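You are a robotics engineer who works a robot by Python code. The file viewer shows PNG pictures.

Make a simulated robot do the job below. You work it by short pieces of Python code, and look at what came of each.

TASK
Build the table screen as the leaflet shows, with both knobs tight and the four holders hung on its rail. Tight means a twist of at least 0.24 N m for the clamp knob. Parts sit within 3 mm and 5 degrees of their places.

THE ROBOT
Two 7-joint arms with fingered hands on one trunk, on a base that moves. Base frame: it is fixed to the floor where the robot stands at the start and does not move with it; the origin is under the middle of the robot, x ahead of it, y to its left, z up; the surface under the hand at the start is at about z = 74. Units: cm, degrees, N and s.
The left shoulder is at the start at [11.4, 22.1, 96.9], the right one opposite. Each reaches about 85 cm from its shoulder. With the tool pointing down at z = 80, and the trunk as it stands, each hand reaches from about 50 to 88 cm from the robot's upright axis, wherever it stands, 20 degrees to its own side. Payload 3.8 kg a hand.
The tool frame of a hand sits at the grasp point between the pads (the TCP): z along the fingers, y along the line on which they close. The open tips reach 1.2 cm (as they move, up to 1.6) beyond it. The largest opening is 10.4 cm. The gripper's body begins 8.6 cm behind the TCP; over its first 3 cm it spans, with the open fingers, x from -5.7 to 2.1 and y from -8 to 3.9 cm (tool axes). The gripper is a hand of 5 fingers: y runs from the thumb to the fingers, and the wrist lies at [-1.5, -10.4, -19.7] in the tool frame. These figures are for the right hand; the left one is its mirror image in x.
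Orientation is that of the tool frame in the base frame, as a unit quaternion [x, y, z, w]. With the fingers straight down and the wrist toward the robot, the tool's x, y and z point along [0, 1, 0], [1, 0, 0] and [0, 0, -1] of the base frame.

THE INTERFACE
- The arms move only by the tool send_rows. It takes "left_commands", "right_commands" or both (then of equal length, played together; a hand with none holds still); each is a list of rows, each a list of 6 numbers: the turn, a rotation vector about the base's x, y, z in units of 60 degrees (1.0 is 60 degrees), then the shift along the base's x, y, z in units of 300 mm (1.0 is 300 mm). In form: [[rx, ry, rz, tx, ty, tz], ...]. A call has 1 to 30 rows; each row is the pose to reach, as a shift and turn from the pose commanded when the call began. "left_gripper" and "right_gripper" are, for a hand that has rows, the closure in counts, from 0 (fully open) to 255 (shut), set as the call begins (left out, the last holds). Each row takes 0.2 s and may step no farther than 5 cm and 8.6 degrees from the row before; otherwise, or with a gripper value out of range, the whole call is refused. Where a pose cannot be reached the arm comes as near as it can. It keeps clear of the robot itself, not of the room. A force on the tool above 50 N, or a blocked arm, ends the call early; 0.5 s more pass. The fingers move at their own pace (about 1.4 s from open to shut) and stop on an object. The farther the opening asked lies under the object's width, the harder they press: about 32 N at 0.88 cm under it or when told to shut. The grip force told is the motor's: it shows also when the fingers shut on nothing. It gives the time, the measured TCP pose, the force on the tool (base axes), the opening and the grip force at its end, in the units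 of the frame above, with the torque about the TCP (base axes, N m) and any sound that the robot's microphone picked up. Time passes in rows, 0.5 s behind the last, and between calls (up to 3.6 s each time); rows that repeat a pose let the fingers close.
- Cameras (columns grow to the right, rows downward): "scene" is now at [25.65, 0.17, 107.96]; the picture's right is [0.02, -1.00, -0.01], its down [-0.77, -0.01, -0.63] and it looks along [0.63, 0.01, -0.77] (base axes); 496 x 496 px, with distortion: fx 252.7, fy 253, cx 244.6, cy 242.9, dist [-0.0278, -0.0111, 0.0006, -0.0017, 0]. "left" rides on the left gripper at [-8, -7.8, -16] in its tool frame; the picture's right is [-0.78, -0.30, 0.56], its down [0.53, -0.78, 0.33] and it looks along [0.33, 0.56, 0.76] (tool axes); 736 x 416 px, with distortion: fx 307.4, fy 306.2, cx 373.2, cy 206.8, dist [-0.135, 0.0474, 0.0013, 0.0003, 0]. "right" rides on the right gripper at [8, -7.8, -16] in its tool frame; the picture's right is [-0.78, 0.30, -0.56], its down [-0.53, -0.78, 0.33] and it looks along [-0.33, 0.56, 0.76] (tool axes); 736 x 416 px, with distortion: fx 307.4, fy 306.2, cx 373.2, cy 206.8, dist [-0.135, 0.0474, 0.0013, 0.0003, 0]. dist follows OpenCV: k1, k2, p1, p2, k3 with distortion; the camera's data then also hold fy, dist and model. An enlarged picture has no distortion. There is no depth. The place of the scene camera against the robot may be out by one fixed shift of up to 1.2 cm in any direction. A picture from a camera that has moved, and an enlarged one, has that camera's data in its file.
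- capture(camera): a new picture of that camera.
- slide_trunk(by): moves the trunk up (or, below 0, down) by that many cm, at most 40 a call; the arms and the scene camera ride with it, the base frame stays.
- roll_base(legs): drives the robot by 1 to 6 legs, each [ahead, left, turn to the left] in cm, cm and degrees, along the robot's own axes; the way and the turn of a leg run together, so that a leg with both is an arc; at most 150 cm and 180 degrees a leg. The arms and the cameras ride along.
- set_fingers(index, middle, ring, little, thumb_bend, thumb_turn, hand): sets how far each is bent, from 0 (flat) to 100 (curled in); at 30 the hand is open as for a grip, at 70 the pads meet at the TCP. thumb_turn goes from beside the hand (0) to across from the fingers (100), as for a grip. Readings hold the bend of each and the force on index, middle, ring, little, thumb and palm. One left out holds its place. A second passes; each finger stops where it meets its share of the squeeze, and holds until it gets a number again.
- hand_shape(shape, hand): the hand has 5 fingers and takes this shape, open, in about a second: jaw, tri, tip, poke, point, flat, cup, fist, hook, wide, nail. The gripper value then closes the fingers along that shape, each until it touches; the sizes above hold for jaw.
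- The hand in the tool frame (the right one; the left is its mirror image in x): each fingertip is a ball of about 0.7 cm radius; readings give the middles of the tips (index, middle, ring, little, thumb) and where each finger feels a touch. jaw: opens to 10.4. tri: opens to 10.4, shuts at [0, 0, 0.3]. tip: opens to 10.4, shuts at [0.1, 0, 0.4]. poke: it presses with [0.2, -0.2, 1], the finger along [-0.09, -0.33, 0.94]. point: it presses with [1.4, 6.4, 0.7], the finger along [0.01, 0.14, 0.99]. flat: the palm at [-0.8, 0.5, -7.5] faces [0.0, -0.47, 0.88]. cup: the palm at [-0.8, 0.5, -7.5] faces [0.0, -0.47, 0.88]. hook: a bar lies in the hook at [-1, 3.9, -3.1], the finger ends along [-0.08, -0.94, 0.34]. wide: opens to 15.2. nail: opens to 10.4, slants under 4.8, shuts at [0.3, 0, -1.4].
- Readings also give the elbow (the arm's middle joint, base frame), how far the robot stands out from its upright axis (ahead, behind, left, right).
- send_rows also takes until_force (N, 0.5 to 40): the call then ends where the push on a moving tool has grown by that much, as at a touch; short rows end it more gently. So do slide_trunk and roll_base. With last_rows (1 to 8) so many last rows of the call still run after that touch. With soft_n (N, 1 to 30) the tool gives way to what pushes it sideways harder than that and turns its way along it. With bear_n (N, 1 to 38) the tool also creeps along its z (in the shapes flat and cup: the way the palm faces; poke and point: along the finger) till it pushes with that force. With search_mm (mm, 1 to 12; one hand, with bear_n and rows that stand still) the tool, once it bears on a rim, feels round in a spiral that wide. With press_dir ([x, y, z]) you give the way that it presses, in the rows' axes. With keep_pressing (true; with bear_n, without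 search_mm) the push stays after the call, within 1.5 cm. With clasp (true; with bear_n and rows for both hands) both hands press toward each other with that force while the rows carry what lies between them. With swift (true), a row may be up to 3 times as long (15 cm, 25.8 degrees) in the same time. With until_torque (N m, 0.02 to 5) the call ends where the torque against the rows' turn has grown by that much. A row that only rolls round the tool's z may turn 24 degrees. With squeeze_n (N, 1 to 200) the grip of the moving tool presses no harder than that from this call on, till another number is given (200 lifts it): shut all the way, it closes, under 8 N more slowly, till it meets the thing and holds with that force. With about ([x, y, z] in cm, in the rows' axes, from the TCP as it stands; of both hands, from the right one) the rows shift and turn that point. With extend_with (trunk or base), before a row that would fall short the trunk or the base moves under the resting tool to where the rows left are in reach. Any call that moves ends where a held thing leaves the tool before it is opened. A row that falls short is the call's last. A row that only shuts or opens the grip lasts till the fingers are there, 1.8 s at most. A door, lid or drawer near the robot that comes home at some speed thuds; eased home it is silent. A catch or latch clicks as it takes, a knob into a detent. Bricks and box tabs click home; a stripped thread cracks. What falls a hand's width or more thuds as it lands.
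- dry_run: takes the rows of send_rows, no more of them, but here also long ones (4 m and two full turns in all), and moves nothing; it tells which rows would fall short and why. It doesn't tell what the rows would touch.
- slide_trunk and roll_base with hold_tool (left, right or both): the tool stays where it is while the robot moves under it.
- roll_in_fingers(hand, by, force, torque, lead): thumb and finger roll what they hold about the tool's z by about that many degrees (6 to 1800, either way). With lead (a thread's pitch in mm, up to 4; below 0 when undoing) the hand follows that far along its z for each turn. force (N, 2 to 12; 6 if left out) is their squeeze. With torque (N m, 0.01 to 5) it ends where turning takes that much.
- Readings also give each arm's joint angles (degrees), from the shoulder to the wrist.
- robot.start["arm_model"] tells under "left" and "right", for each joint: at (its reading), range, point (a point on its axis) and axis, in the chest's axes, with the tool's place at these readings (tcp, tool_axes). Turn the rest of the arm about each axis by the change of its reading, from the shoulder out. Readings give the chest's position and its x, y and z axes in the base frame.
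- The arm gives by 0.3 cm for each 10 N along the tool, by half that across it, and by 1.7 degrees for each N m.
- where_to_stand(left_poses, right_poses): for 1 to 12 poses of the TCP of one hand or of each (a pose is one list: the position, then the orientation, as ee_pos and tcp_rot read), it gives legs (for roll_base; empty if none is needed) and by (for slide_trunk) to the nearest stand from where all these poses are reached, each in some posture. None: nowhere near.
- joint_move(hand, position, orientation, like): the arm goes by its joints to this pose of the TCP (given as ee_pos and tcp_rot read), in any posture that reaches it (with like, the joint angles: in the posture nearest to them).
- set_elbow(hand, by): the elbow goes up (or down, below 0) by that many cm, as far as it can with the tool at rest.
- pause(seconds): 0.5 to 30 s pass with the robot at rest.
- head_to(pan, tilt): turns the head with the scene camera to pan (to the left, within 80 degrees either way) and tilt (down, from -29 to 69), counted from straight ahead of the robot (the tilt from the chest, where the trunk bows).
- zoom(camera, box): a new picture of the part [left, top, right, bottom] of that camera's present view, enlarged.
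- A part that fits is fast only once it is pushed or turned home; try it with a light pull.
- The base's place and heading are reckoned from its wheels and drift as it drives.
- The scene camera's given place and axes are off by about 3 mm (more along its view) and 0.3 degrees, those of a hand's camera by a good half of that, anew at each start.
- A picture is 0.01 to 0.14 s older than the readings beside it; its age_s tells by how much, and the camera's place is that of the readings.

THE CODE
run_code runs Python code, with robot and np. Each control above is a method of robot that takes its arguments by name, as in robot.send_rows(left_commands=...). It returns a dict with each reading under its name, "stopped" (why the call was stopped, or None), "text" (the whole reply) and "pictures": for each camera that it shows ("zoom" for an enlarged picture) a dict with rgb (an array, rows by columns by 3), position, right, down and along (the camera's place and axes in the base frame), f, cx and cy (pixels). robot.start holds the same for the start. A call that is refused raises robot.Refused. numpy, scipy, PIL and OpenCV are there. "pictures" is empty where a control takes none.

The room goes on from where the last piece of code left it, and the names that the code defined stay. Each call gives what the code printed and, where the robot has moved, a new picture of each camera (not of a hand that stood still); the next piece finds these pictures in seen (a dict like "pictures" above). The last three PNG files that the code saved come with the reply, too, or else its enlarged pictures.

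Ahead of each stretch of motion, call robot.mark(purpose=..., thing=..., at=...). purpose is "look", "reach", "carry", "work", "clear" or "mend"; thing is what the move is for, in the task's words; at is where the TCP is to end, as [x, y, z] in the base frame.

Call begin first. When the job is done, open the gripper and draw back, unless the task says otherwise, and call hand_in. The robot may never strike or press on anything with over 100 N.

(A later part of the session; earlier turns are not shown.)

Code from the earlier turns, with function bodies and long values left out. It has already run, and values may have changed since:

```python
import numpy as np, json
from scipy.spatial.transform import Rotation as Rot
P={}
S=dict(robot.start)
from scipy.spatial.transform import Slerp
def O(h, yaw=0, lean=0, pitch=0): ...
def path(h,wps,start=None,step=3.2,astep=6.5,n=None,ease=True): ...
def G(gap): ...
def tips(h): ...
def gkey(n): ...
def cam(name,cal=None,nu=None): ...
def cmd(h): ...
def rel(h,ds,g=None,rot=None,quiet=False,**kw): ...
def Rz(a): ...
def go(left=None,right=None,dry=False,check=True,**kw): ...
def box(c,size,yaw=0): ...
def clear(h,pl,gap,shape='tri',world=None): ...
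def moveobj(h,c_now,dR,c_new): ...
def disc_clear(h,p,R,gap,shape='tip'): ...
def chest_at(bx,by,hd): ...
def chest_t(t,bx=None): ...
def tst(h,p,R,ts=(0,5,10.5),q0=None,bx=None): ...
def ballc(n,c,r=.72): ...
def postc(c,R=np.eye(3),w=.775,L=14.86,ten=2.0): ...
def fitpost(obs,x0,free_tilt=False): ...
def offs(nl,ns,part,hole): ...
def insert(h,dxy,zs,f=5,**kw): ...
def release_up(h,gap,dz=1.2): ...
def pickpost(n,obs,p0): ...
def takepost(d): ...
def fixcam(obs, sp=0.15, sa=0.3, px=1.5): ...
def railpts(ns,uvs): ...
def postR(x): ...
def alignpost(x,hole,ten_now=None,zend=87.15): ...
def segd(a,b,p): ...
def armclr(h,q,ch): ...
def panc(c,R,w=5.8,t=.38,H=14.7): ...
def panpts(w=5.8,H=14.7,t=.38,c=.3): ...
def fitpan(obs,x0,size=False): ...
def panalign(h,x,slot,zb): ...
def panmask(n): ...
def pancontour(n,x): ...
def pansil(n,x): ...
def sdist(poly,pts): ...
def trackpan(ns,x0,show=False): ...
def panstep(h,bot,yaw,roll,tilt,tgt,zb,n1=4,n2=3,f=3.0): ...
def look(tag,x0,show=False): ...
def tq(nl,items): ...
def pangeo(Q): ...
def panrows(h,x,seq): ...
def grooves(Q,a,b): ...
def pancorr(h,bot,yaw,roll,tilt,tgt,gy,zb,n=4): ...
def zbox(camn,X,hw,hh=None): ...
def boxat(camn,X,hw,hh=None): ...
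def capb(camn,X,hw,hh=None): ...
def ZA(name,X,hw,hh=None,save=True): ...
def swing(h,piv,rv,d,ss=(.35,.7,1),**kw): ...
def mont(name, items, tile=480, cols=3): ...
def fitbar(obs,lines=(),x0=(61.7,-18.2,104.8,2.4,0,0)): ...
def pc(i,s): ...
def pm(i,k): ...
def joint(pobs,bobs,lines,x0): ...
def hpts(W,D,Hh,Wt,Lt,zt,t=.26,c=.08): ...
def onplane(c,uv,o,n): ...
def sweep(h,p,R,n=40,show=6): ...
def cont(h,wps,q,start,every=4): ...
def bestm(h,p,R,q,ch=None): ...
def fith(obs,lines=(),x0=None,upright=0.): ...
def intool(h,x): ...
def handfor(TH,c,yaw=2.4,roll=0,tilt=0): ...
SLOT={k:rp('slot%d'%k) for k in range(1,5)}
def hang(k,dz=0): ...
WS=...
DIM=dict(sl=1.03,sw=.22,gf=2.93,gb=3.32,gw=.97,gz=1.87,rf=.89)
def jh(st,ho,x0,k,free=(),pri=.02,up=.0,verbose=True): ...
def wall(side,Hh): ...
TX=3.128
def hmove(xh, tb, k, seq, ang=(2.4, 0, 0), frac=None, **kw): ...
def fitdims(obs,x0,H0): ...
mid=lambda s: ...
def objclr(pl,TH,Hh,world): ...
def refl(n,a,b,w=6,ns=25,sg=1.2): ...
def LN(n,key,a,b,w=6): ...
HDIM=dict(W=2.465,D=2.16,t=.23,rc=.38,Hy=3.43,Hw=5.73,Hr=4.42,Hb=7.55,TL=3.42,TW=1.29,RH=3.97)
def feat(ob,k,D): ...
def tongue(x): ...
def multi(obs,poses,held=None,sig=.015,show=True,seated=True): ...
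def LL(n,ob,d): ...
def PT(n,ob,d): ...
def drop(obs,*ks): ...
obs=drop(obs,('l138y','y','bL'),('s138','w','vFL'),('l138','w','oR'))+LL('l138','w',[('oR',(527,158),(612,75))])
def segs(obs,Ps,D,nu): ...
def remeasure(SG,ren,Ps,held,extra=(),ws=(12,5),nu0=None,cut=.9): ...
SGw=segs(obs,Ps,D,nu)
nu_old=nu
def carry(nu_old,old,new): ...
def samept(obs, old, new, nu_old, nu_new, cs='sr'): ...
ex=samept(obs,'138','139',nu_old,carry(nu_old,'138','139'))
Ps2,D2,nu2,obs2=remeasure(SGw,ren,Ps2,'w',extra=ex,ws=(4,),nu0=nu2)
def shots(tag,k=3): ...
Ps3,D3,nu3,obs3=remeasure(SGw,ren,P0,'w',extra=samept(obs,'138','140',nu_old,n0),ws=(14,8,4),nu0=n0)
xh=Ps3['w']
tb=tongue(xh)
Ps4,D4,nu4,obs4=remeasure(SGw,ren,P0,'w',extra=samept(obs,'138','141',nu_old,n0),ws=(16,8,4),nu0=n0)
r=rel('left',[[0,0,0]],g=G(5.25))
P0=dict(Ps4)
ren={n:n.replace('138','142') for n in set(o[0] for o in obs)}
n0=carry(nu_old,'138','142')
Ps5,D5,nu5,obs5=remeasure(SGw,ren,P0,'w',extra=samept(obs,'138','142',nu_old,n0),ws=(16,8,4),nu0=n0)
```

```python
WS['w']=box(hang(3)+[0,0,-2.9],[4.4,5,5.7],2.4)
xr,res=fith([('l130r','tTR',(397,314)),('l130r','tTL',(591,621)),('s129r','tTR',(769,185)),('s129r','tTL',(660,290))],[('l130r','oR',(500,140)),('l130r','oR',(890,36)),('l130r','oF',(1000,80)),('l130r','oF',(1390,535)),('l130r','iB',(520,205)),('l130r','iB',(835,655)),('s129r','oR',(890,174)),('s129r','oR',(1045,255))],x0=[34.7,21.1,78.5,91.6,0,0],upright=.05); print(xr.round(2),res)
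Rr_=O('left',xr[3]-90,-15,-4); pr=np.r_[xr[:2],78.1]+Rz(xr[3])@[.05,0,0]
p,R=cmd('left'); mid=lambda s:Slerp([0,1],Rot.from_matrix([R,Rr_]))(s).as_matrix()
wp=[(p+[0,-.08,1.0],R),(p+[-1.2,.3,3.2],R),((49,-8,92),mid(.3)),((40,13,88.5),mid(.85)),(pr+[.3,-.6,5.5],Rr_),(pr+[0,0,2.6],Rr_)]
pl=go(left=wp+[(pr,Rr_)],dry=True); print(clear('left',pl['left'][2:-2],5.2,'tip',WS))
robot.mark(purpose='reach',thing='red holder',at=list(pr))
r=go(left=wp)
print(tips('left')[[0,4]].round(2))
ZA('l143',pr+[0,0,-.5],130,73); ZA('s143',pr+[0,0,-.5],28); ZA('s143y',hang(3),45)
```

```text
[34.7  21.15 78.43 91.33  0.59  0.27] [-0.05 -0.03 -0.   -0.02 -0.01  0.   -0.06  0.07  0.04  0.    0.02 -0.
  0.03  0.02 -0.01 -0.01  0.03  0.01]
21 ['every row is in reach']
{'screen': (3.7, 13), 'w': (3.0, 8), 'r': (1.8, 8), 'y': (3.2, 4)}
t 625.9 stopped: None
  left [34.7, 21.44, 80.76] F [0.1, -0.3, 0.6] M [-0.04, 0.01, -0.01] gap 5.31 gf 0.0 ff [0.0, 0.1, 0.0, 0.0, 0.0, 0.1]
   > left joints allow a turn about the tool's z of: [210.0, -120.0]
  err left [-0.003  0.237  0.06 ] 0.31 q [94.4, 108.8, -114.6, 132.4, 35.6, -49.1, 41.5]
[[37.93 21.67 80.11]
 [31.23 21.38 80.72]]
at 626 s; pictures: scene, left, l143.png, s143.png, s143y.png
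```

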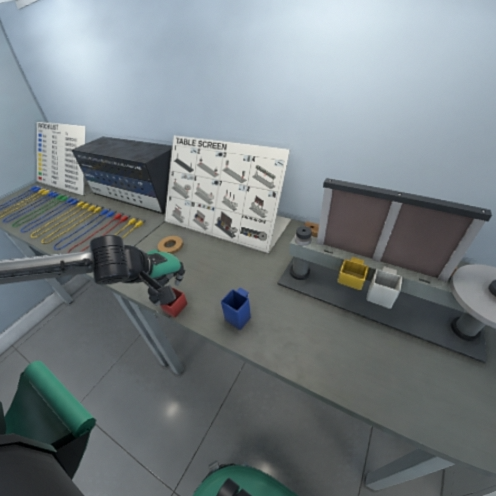

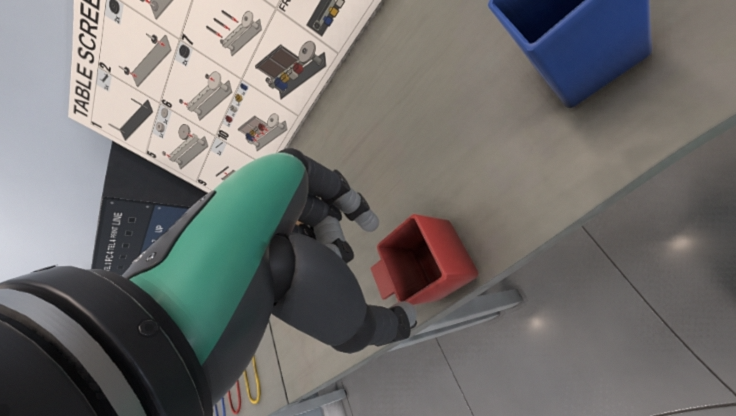

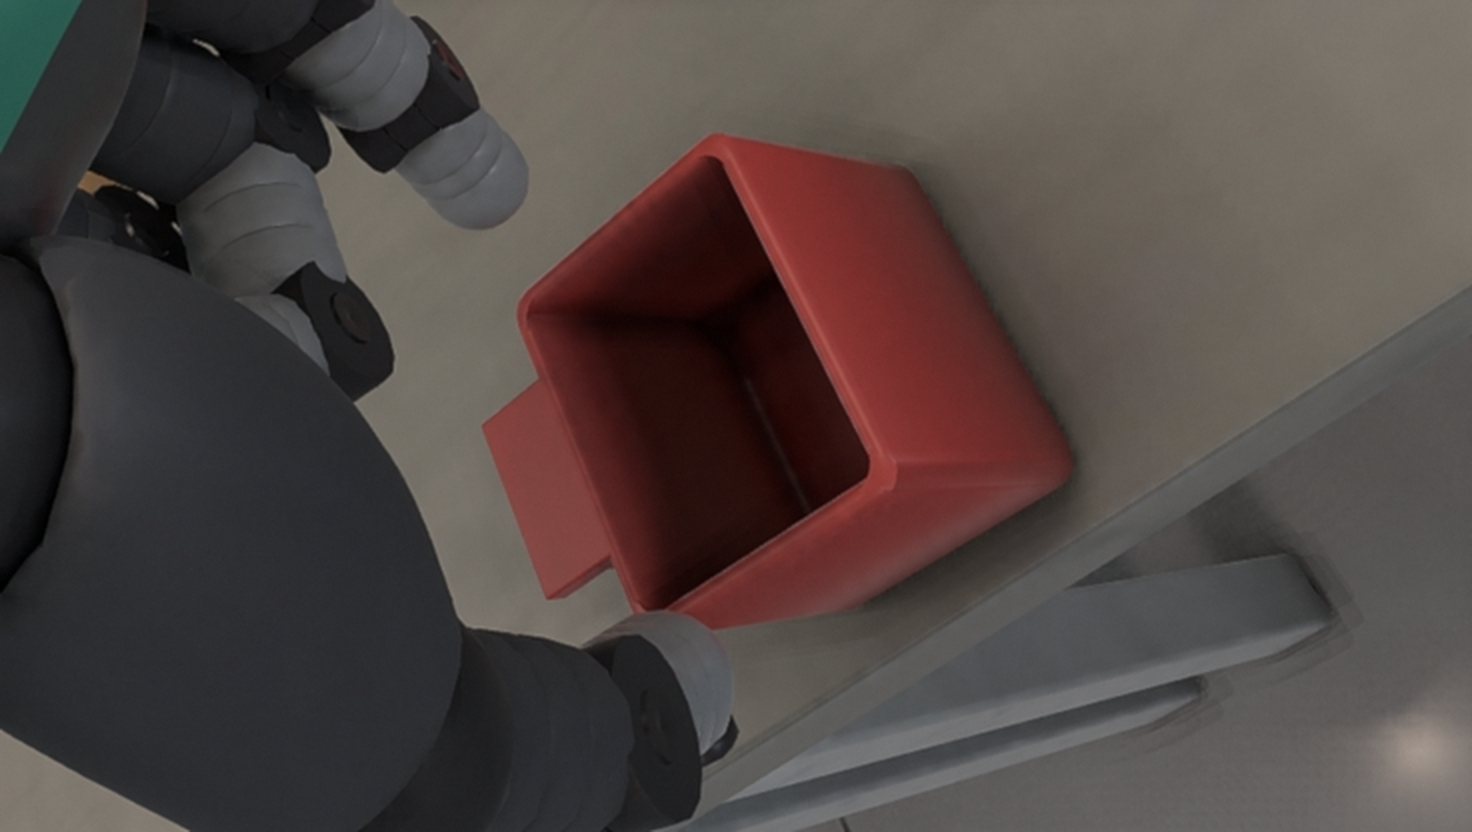

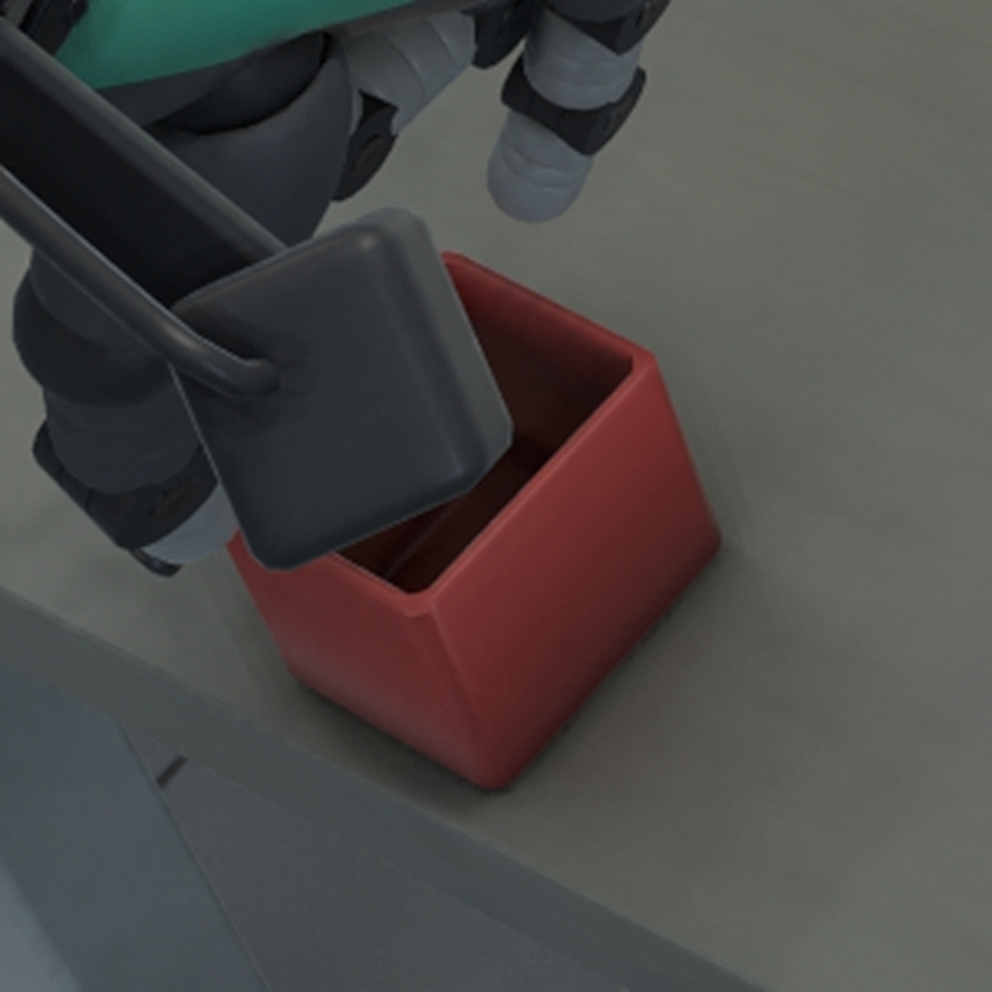

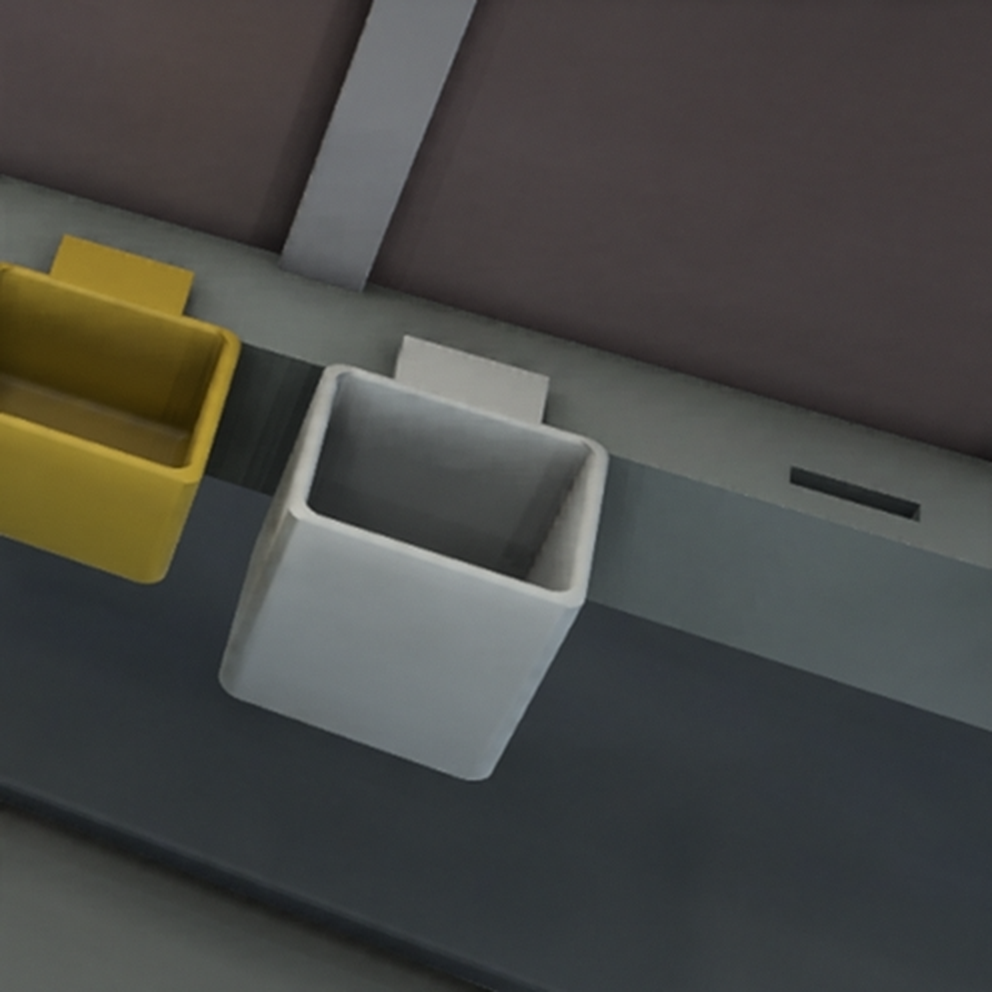

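```python
HDIM.update(W=2.487,D=2.182,t=.268,rc=.345,Hy=3.23,Hw=5.62,TL=3.45,TW=1.295,Hr=4.3)
o_r=LL('l143','r',[('oR',(535,282),(700,143)),('iF',(727,172),(865,445)),('iL',(675,600),(860,483)),('bF',(920,185),(1062,435)),('bL',(875,598),(1060,486)),('vFR',(735,135),(895,165)),('tT',(486,435),(546,592)),('tR',(488,422),(533,384)),('vBL',(730,626),(840,610))])\
 +LL('s143','r',[('oR',(465,256),(640,346)),('iF',(435,585),(628,374)),('bF',(520,775),(712,555)),('bL',(310,690),(470,783)),('vFR',(660,372),(716,525)),('vBL',(232,555),(285,665))])\
 +LL('l130r','r',[('oR',(510,137),(890,36)),('oF',(1005,86),(1385,528)),('iB',(522,207),(835,655)),('tR',(405,311),(530,278))])
Pr,Dr,nur=multi(o_r,{'r':xr},held='r'); 
e=nur[gkey('l143')]; print(e.round(2))
def handframe(x,n,nu):
    # the pose as the un-nudged camera n has it
    c1=cam(n,nu=nu); c0=cam(n); R1=np.array([c1['right'],c1['down'],c1['along']]).T; R0_=np.array([c0['right'],c0['down'],c0['along']]).T; dR=R0_@R1.T
    return c0['position']+dR@(x[:3]-c1['position']), dR@postR(x)
c,Rc=handframe(Pr['r'],'l143',nur); print(c.round(2),Rot.from_matrix(Rc).as_euler('zyx',degrees=True).round(1))
tp=tips('left')[[0,4]]; print('mid',tp.mean(0).round(2),'thumb z',tp[1,2])
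```

```text
check l143  (920, 185) [920.2 184.9] (1062, 435) [1067.1  432.1] 1.97
  check s143  (520, 775) [524.4 778.8] (712, 555) [712.4 555.3] 1.42
rms 0.014 bad [(('s143', 'r', 'bF'), np.float64(-0.06))]
{'W': 2.462, 'D': 2.184, 't': 0.281, 'rc': 0.354, 'Hy': 3.23, 'Hw': 5.62, 'Hr': 4.295, 'Hb': 7.55, 'TL': 3.442, 'TW': 1.301, 'RH': 3.97}
r [34.71 21.18 78.42 91.69  0.71 -0.23] tongue-slot [-22.976  53.083 -10.08 ] sd [0.108 0.121 0.147]
[ 0.01  0.07 -0.06  0.11 -0.19  0.09]
[34.69 21.11 78.48] [91.6 -0.   0.6]
mid [34.58 21.52 80.41] thumb z 80.71944386034588
at 626 s; pictures: none, as the robot has not moved
```

```python
d=np.array([.12,-.26,0])
r=rel('left',[d*.5+[0,0,-.6],d+[0,0,-1.6],d+[0,0,-2.4],d+[0,0,-2.7]],g=G(5.9),until_force=3)
r=rel('left',[[0,0,0]],g=255,squeeze_n=5)
print(S['left_fingertips'][0],S['left_fingertips'][4],tips('left')[[0,4]].round(2))
ZA('l144',pr+[0,0,-1],130,73)
```

```text
t 627.4 stopped: None
  left [34.91, 20.99, 78.05] F [-0.1, 0.0, 0.2] M [0.03, 0.02, 0.01] gap 5.91 gf 0.1 ff [0.0, 0.0, 0.0, 0.1, 0.0, 0.0]
   > left joints allow a turn about the tool's z of: [210.0, -120.0]
t 628.7 stopped: None
  left [34.92, 20.99, 78.07] F [0.3, 0.2, 0.7] M [-0.02, 0.0, 0.0] gap 4.62 gf 4.7 ff [4.6, 0.0, 0.0, 0.0, 4.7, 0.0]
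   > left_mean force: [0.01, -0.16, 0.06]
   > left_touch: [[0.01, 2.28, 0.35], -, -, -, [-0.01, -2.59, 0.22]]
   > right_mean force: [-0.08, 0.17, 0.07]
   > left joints allow a turn about the tool's z of: [210.0, -120.0]
[-0.01, 2.93, 0.4] [-0.04, -3.2, 0.3] [[37.81 21.19 77.48]
 [31.71 20.91 77.99]]
at 629 s; pictures: scene, left, l144.png
```

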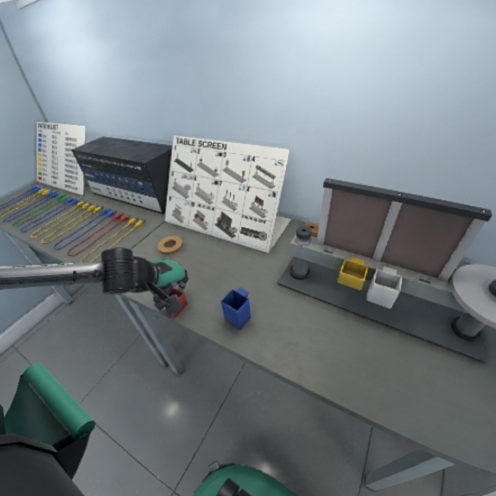

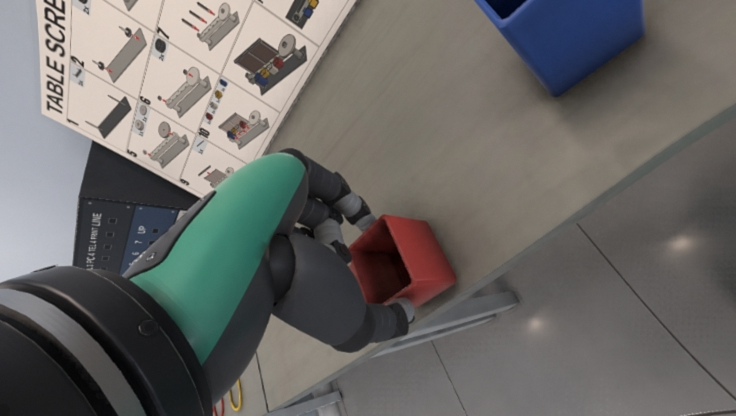

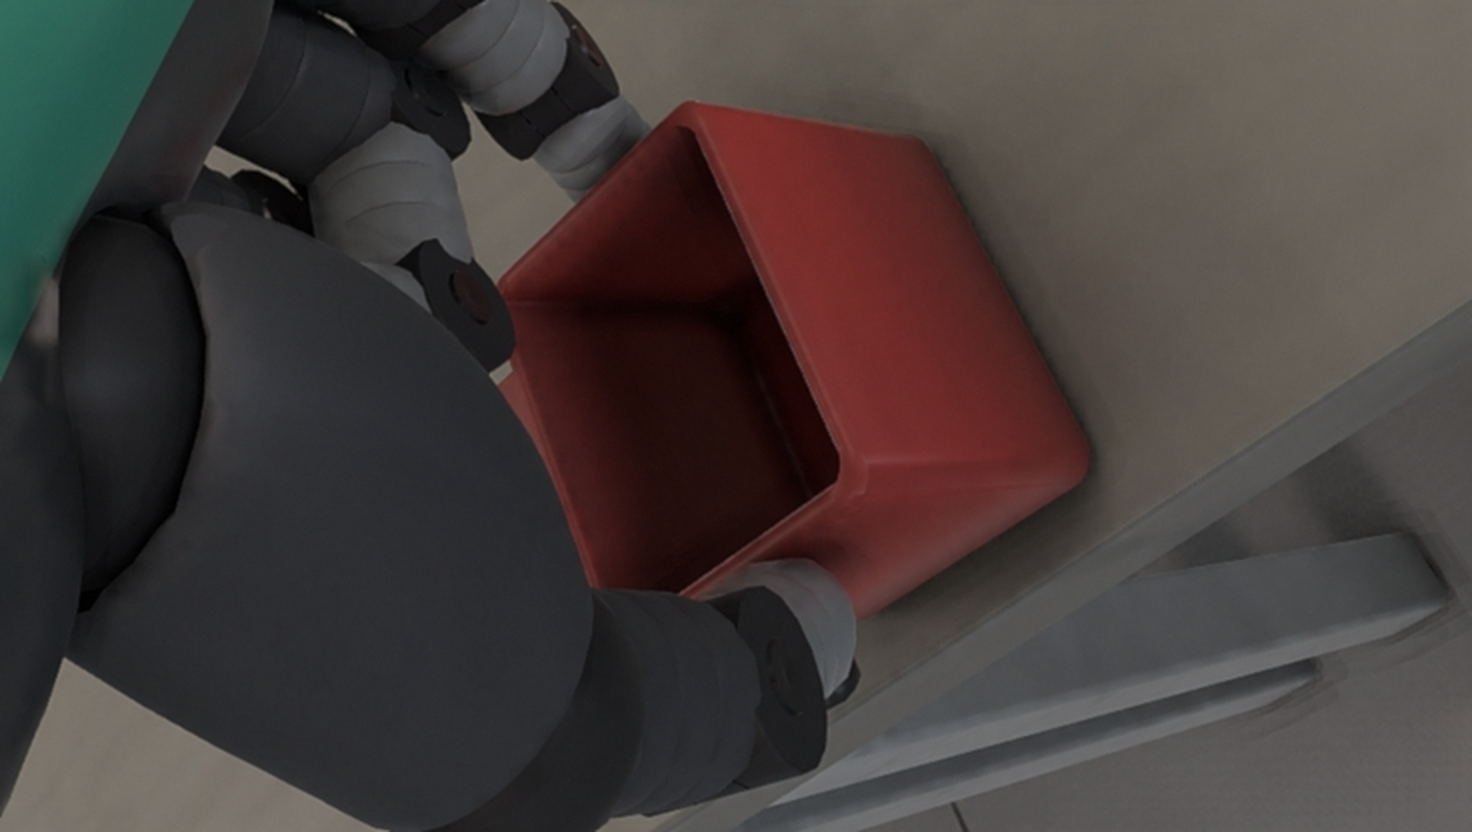

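```python
Hr=4.3
x,res=fith([],[('l144','oR',(512,270)),('l144','oR',(675,110)),('l144','iF',(700,143)),('l144','iF',(835,440)),('l144','iL',(682,591)),('l144','iL',(830,486)),('l144',wall('F',Hr),(932,155)),('l144',wall('F',Hr),(1083,438)),('l144',wall('L',Hr),(865,613)),('l144',wall('L',Hr),(1078,484))],x0=[34.7,21.1,78.5,91.6,0,0],upright=.2)
print(x.round(2),res); TH=intool('left',x); print(TH[0].round(2))
ph,Rh=handfor(TH,hang(4,2.3)); pe,Re=handfor(TH,hang(4,.7))
p,R=cmd('left'); mid=lambda s:Slerp([0,1],Rot.from_matrix([R,Rh]))(s).as_matrix()
wp=[(p+[.2,-.2,3],R),((38.5,16,87.5),mid(.15)),((45.5,-2,90),mid(.58)),((48.5,-21,90),mid(.93)),((52.6,ph[1]-.1,89.4),Rh),(ph+[-.4,0,0],Rh)]
pl=go(left=wp+[(pe,Re)],dry=True); W_=dict(WS); W_.pop('r'); W_['disc']=box([61.66,-39.6,87.3],[10.6,10.6,1.2],45); W_['disc2']=box([61.66,-39.6,87.3],[15,6,1.2],120); print(clear('left',pl['left'],4.6,'tip',W_))
oc=objclr(path('left',wp,start=(p,R),step=1),TH,Hr,W_); print(oc)
if min(oc.values())>=.3 and abs(TH[0][2]+.4)<.3:
    robot.mark(purpose='carry',thing='red holder',at=list(pe))
    r=go(left=wp,step=3.0,astep=6); print(S['left_fingertips'][0],S['left_fingertips'][4])
    def shots4(tag):
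        ZA('l'+tag+'y',SLOT[3]+[-1.5,-.5,0],120,68,save=False); ZA('s'+tag+'y',SLOT[1]+[-1,-3.5,0],42,save=False); ZA('r'+tag+'b',SLOT[1]+[-1,-2,0],50,28,save=False)
        ZA('l'+tag,SLOT[4]+[-2.5,0,-.5],130,73); ZA('s'+tag,SLOT[4]+[-2.5,2,-.5],56); ZA('r'+tag,SLOT[4]+[-2.6,0,-.5],90,51)
    shots4('145')
```

```text
[34.86 21.21 78.35 92.09 -0.02  0.05] [ 0.03 -0.02  0.   -0.   -0.01 -0.02 -0.01  0.   -0.01  0.04 -0.    0.01]
[ 0.28 -0.07 -0.21]
22 ['every row is in reach']
{'screen': (1.3, 13), 'rail': (1.7, 8), 'disc': (3.6, 8), 'w': (0.3, 4), 'disc2': (1.6, 7)}
{'screen': 1.5, 'rail': 0.5, 'disc': 3.5, 'b': 3.0, 'w': 1.1, 'y': 2.8, 'disc2': 2.2}
t 633.8 stopped: None
  left [56.12, -28.04, 89.22] F [-0.3, -0.3, -0.2] M [0.02, 0.0, -0.01] gap 4.57 gf 5.0 ff [4.5, 0.0, 0.0, 0.1, 4.5, 0.0]
   > left_touch: [[-0.01, 2.38, 0.38], -, -, -, [0.07, -2.6, 0.33]]
   > left joints allow a turn about the tool's z of: [70.0, -170.0]
  err left [ 0.06  -0.105  0.143] 0.37 q [94.9, 20.3, -94.7, 80.5, 94.3, -48.3, -36.2]
[-0.01, 2.93, 0.4] [0.06, -3.16, 0.38]
at 634 s; pictures: scene, left, l145.png, s145.png, r145.png
```

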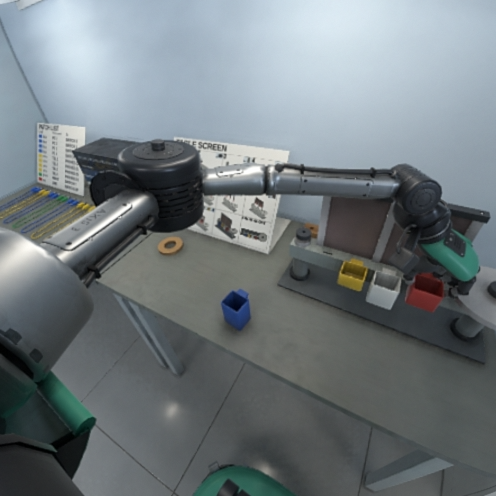

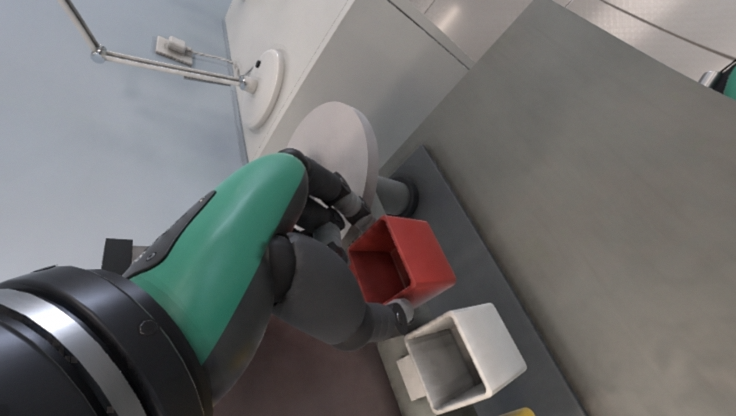

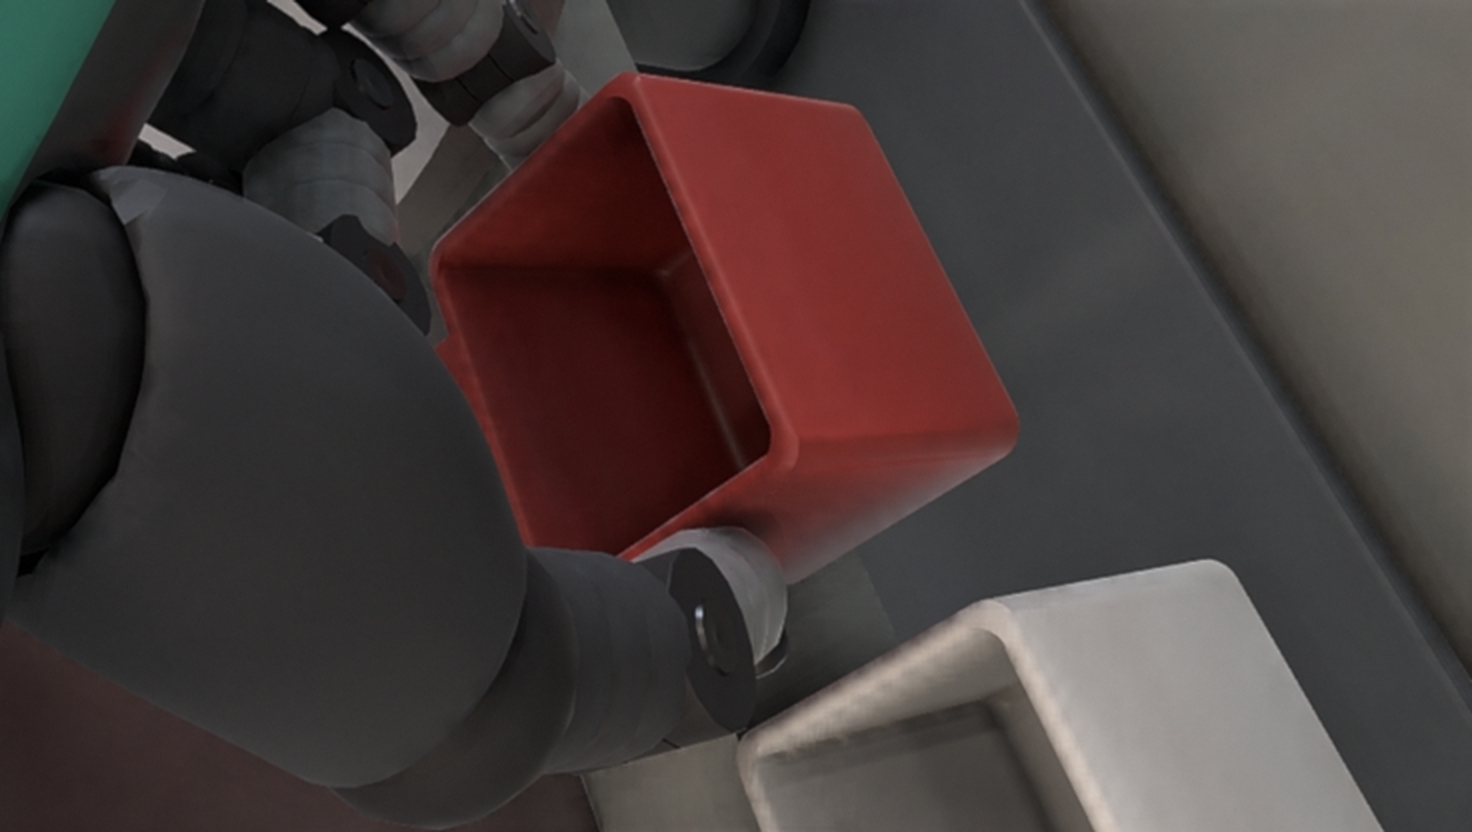

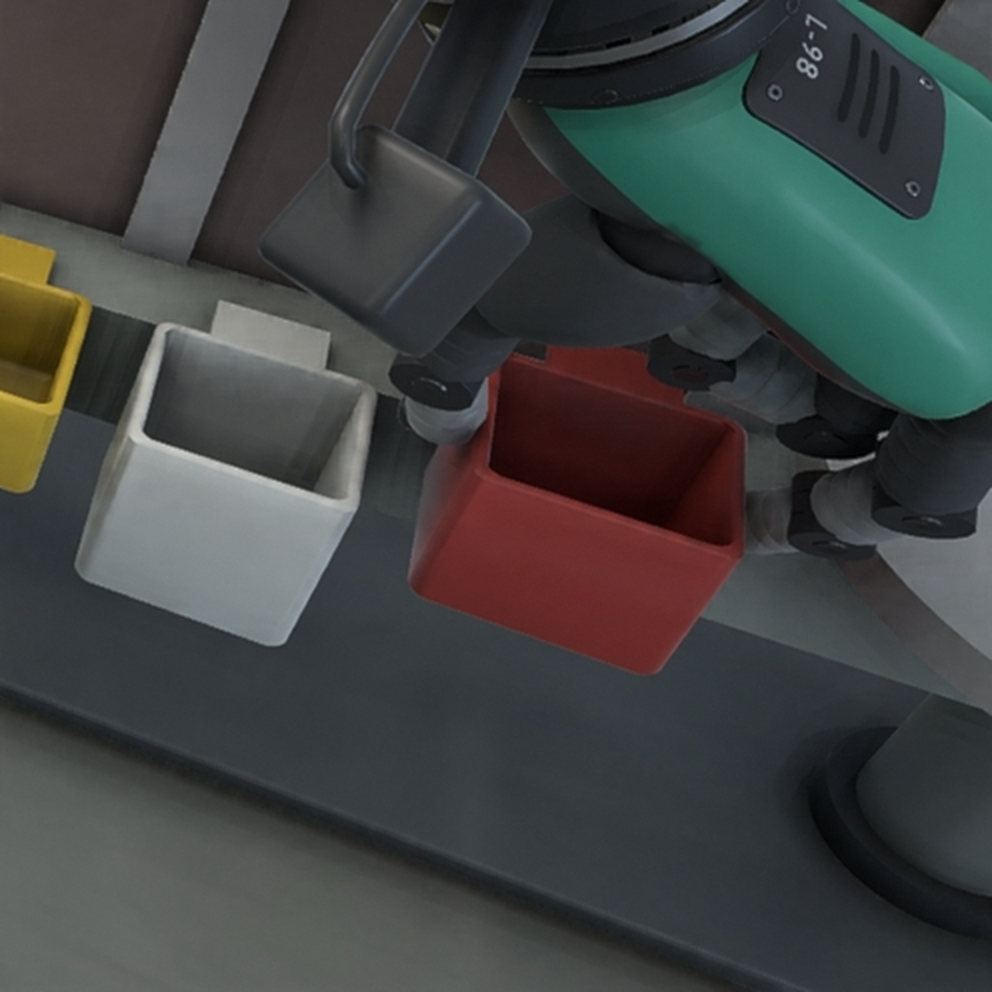

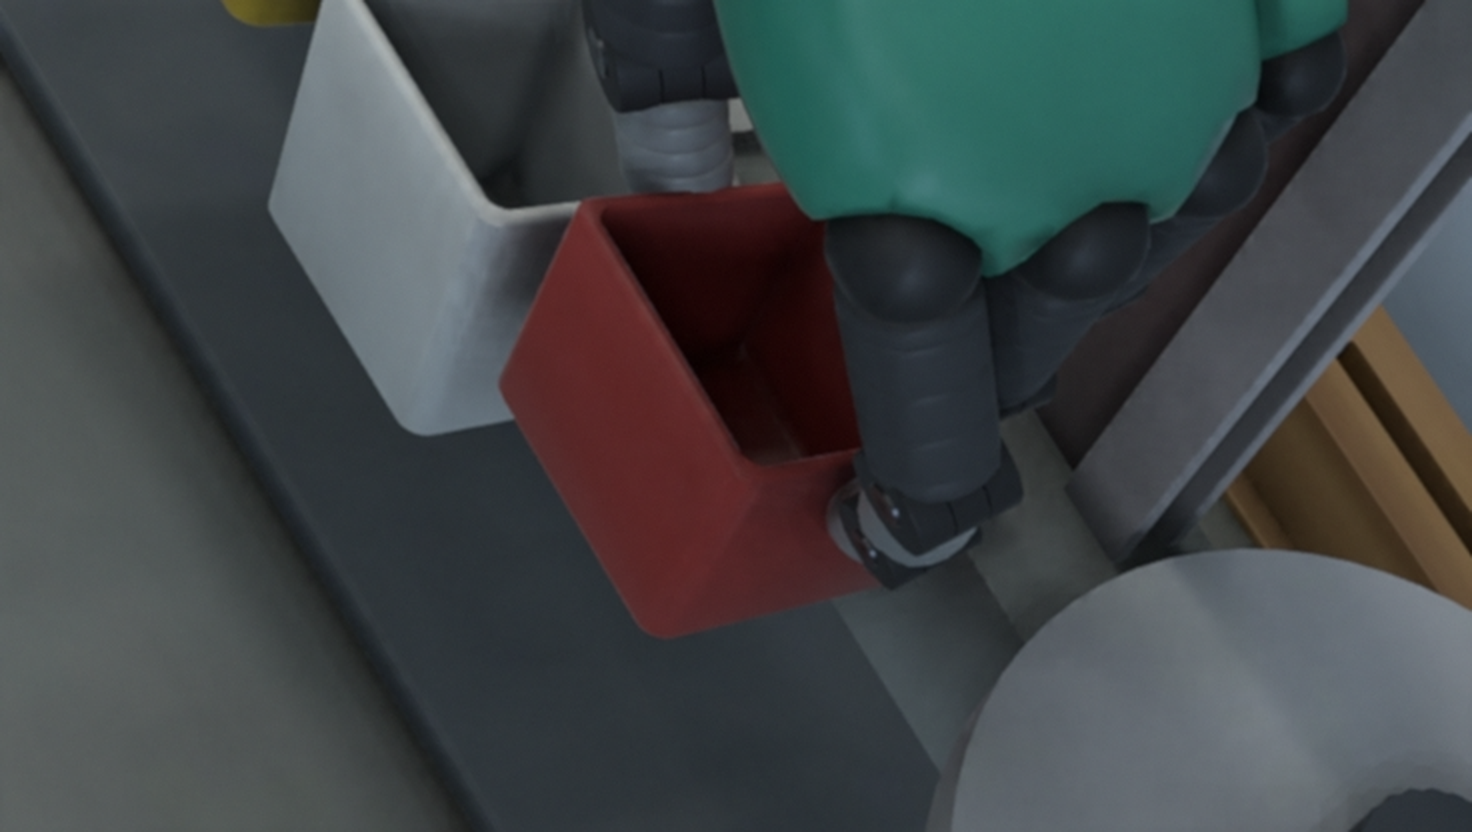

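```python
o4=LL('l145','r',[('oR',(450,232),(608,85)),('iF',(633,110),(765,415)),('iL',(625,550),(762,459)),('bF',(868,120),(1012,402)),('bL',(800,578),(1003,458)),('vFR',(648,74),(843,104)),('oB',(433,280),(446,335))])\
 +LL('l145','w',[('oR',(755,727),(968,606)),('iF',(1008,652),(1085,825)),('bF',(1240,583),(1375,825)),('vFR',(1000,597),(1195,561))])\
 +LL('l145','rail',[('edgeb',(607,8),(634,66))])\
 +LL('s145','r',[('iF',(500,477),(718,545)),('bF',(425,600),(635,671)),('vFR',(735,570),(665,665)),('oB',(690,408),(728,422)),('tL',(551,349),(549,360))][:4])\
 +LL('s145','w',[('iF',(152,438),(330,497)),('bF',(92,585),(262,643)),('vFR',(350,522),(292,630)),('tT',(224,301),(325,331)),('tR',(329,337),(326,365)),('tL',(218,305),(212,330)),('oL',(153,335),(132,420))])\
 +LL('s145','rail',[('edgeb',(710,619),(915,688)),('edge',(97,308),(155,325))])\
 +LL('r145','r',[('bF',(506,397),(640,622)),('bR',(685,636),(870,589)),('vFL',(575,215),(505,368)),('iF',(607,225),(742,450)),('oL',(595,199),(625,196)),('oL',(742,186),(778,183)),('iR',(775,464),(852,450))])\
 +LL('r145','w',[('bF',(275,222),(398,420)),('bR',(440,433),(505,422)),('vFL',(318,12),(272,190)),('iF',(372,10),(487,195)),('iR',(515,207),(575,202))])\
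 +LL('r145','rail',[('edge',(978,568),(1020,633)),('edgeb',(838,607),(935,770))])
# the same resting cameras saw slot 4 and the seated white holder before
old=[o for o in obs5 if o[0][0] in 'sr']
for c in 'sr': print(P[c+'142']['position'],P[c+'145']['position'],P[c+'142']['along'],P[c+'145']['along'])
PsR,DR,nuR=multi(o4+old,{'r':np.r_[hang(4,2.3)-[.4,0,0],2.4,0,0],'w':Ps5['w'],'y':Ps5['y']},held='r')
```

```text
check l145  (1008, 652) [1007.1  652.4] (1085, 825) [1090.5  822.5] 0.12
  check s145  (690, 408) [690.9 405.6] (728, 422) [725.9 427.7] 2.21
  check s145  (153, 335) [150.3 334.3] (132, 420) [130.1 419.5] 1.51
  check r145  (506, 397) [502.1 399.3] (640, 622) [636.2 624.2] 0.15
[ 14.53 -17.02 128.03] [ 14.49 -17.02 128.18] [ 0.607  0.451 -0.654] [ 0.608  0.451 -0.653]
[ 37.   -45.17 116.47] [ 37.02 -45.16 116.44] [ 0.75   0.111 -0.652] [ 0.749  0.111 -0.653]
rms 0.021 bad [(('s145', 'r', 'oB'), np.float64(-0.23)), (('s145', 'w', 'oL'), np.float64(0.07))]
{'W': 2.493, 'D': 2.188, 't': 0.293, 'rc': 0.357, 'Hy': 3.214, 'Hw': 5.61, 'Hr': 4.179, 'Hb': 7.55, 'TL': 3.463, 'TW': 1.294, 'RH': 3.981}
r [ 56.32 -27.88  89.49   1.4   -0.24   0.92] tongue-slot [-0.394 -0.06   0.91 ] sd [0.022 0.017 0.031]
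w [ 56.34 -21.38  86.96   2.42   0.07  -1.48] tongue-slot [-0.015  0.011 -1.49 ] sd [0.015 0.011 0.014]
y [ 56.07 -14.87  86.93   2.51   0.12  -2.11] tongue-slot [ 0.014  0.031 -1.489] sd [0.026 0.017 0.015]
at 634 s; pictures: none, as the robot has not moved
```

```python
o4=drop(o4,('s145','r','oB'),('s145','w','oL'))
PsR,DR,nuR=multi(o4+old,PsR,held='r'); HDIM.update(Hr=4.2)
SGr=segs(o4,PsR,DR,nuR)
xh=PsR['r']; tb=tongue(xh)
r=hmove(xh,tb,4,[(-.28,-.03,.7),(-.14,0,.48),(-.05,0,.33),(-.02,0,.28),(-.01,0,.25)])
print(S['left_fingertips'][0],S['left_fingertips'][4])
def again4(tag,z,Pp):
    shots4(tag); P0=dict(Pp); P0['r']=np.r_[SLOT[4]+Rz(2.4)@[-TX,0,z+DIM['gz']],2.4,0,0]
    ren={n:n.replace('145',tag) for n in set(o[0] for o in o4)}
    import io,contextlib
    with contextlib.redirect_stdout(io.StringIO()) as f: out=remeasure(SGr,ren,P0,'r',extra=old,ws=(15,8,4),nu0=carry(nuR,'145',tag))
    print('\n'.join(f.getvalue().split('\n')[-8:])); return out
PsR2,_,_,_=again4('146',.25,PsR)
```

```text
rms 0.008 bad []
{'W': 2.489, 'D': 2.187, 't': 0.289, 'rc': 0.348, 'Hy': 3.215, 'Hw': 5.616, 'Hr': 4.191, 'Hb': 7.55, 'TL': 3.462, 'TW': 1.295, 'RH': 3.981}
r [ 56.32 -27.88  89.5    1.42  -0.24   0.89] tongue-slot [-0.393 -0.059  0.917] sd [0.022 0.017 0.033]
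w [ 56.34 -21.38  86.96   2.45   0.08  -1.46] tongue-slot [-0.014  0.011 -1.49 ] sd [0.015 0.012 0.014]
y [ 56.07 -14.87  86.93   2.51   0.11  -2.05] tongue-slot [ 0.01   0.032 -1.488] sd [0.026 0.017 0.015]
rows [[0.1, 0.0, -0.24], [0.23, 0.01, -0.49], [0.32, 0.01, -0.64], [0.35, 0.01, -0.69], [0.36, 0.01, -0.72]] rot [ 0.25 -0.89  0.98]
t 634.9 stopped: None
  left [56.43, -27.84, 88.49] F [-0.1, 0.0, 0.2] M [-0.04, 0.02, 0.03] gap 4.57 gf 5.6 ff [4.5, 0.1, 0.1, 0.0, 4.5, 0.1]
   > left_touch: [[-0.03, 2.36, 0.28], -, -, -, [0.07, -2.63, 0.24]]
   > left joints allow a turn about the tool's z of: [70.0, -160.0]
[-0.01, 2.93, 0.4] [0.06, -3.16, 0.38]
y [ 56.08 -14.87  86.93   2.51   0.12  -2.04] tongue-slot [ 0.015  0.032 -1.487] sd [0.025 0.017 0.015]
rms 0.009 bad []
{'W': 2.49, 'D': 2.194, 't': 0.282, 'rc': 0.355, 'Hy': 3.216, 'Hw': 5.611, 'Hr': 4.181, 'Hb': 7.55, 'TL': 3.458, 'TW': 1.295, 'RH': 3.979}
r [ 56.65 -27.74  88.75   2.35   0.14   0.49] tongue-slot [-0.037  0.136  0.186] sd [0.021 0.018 0.033]
w [ 56.34 -21.38  86.97   2.45   0.07  -1.38] tongue-slot [-0.011  0.011 -1.489] sd [0.015 0.011 0.014]
y [ 56.08 -14.87  86.94   2.52   0.11  -1.95] tongue-slot [ 0.012  0.032 -1.488] sd [0.025 0.017 0.015]
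136 obs
at 635 s; pictures: scene, left, l146.png, s146.png, r146.png
```

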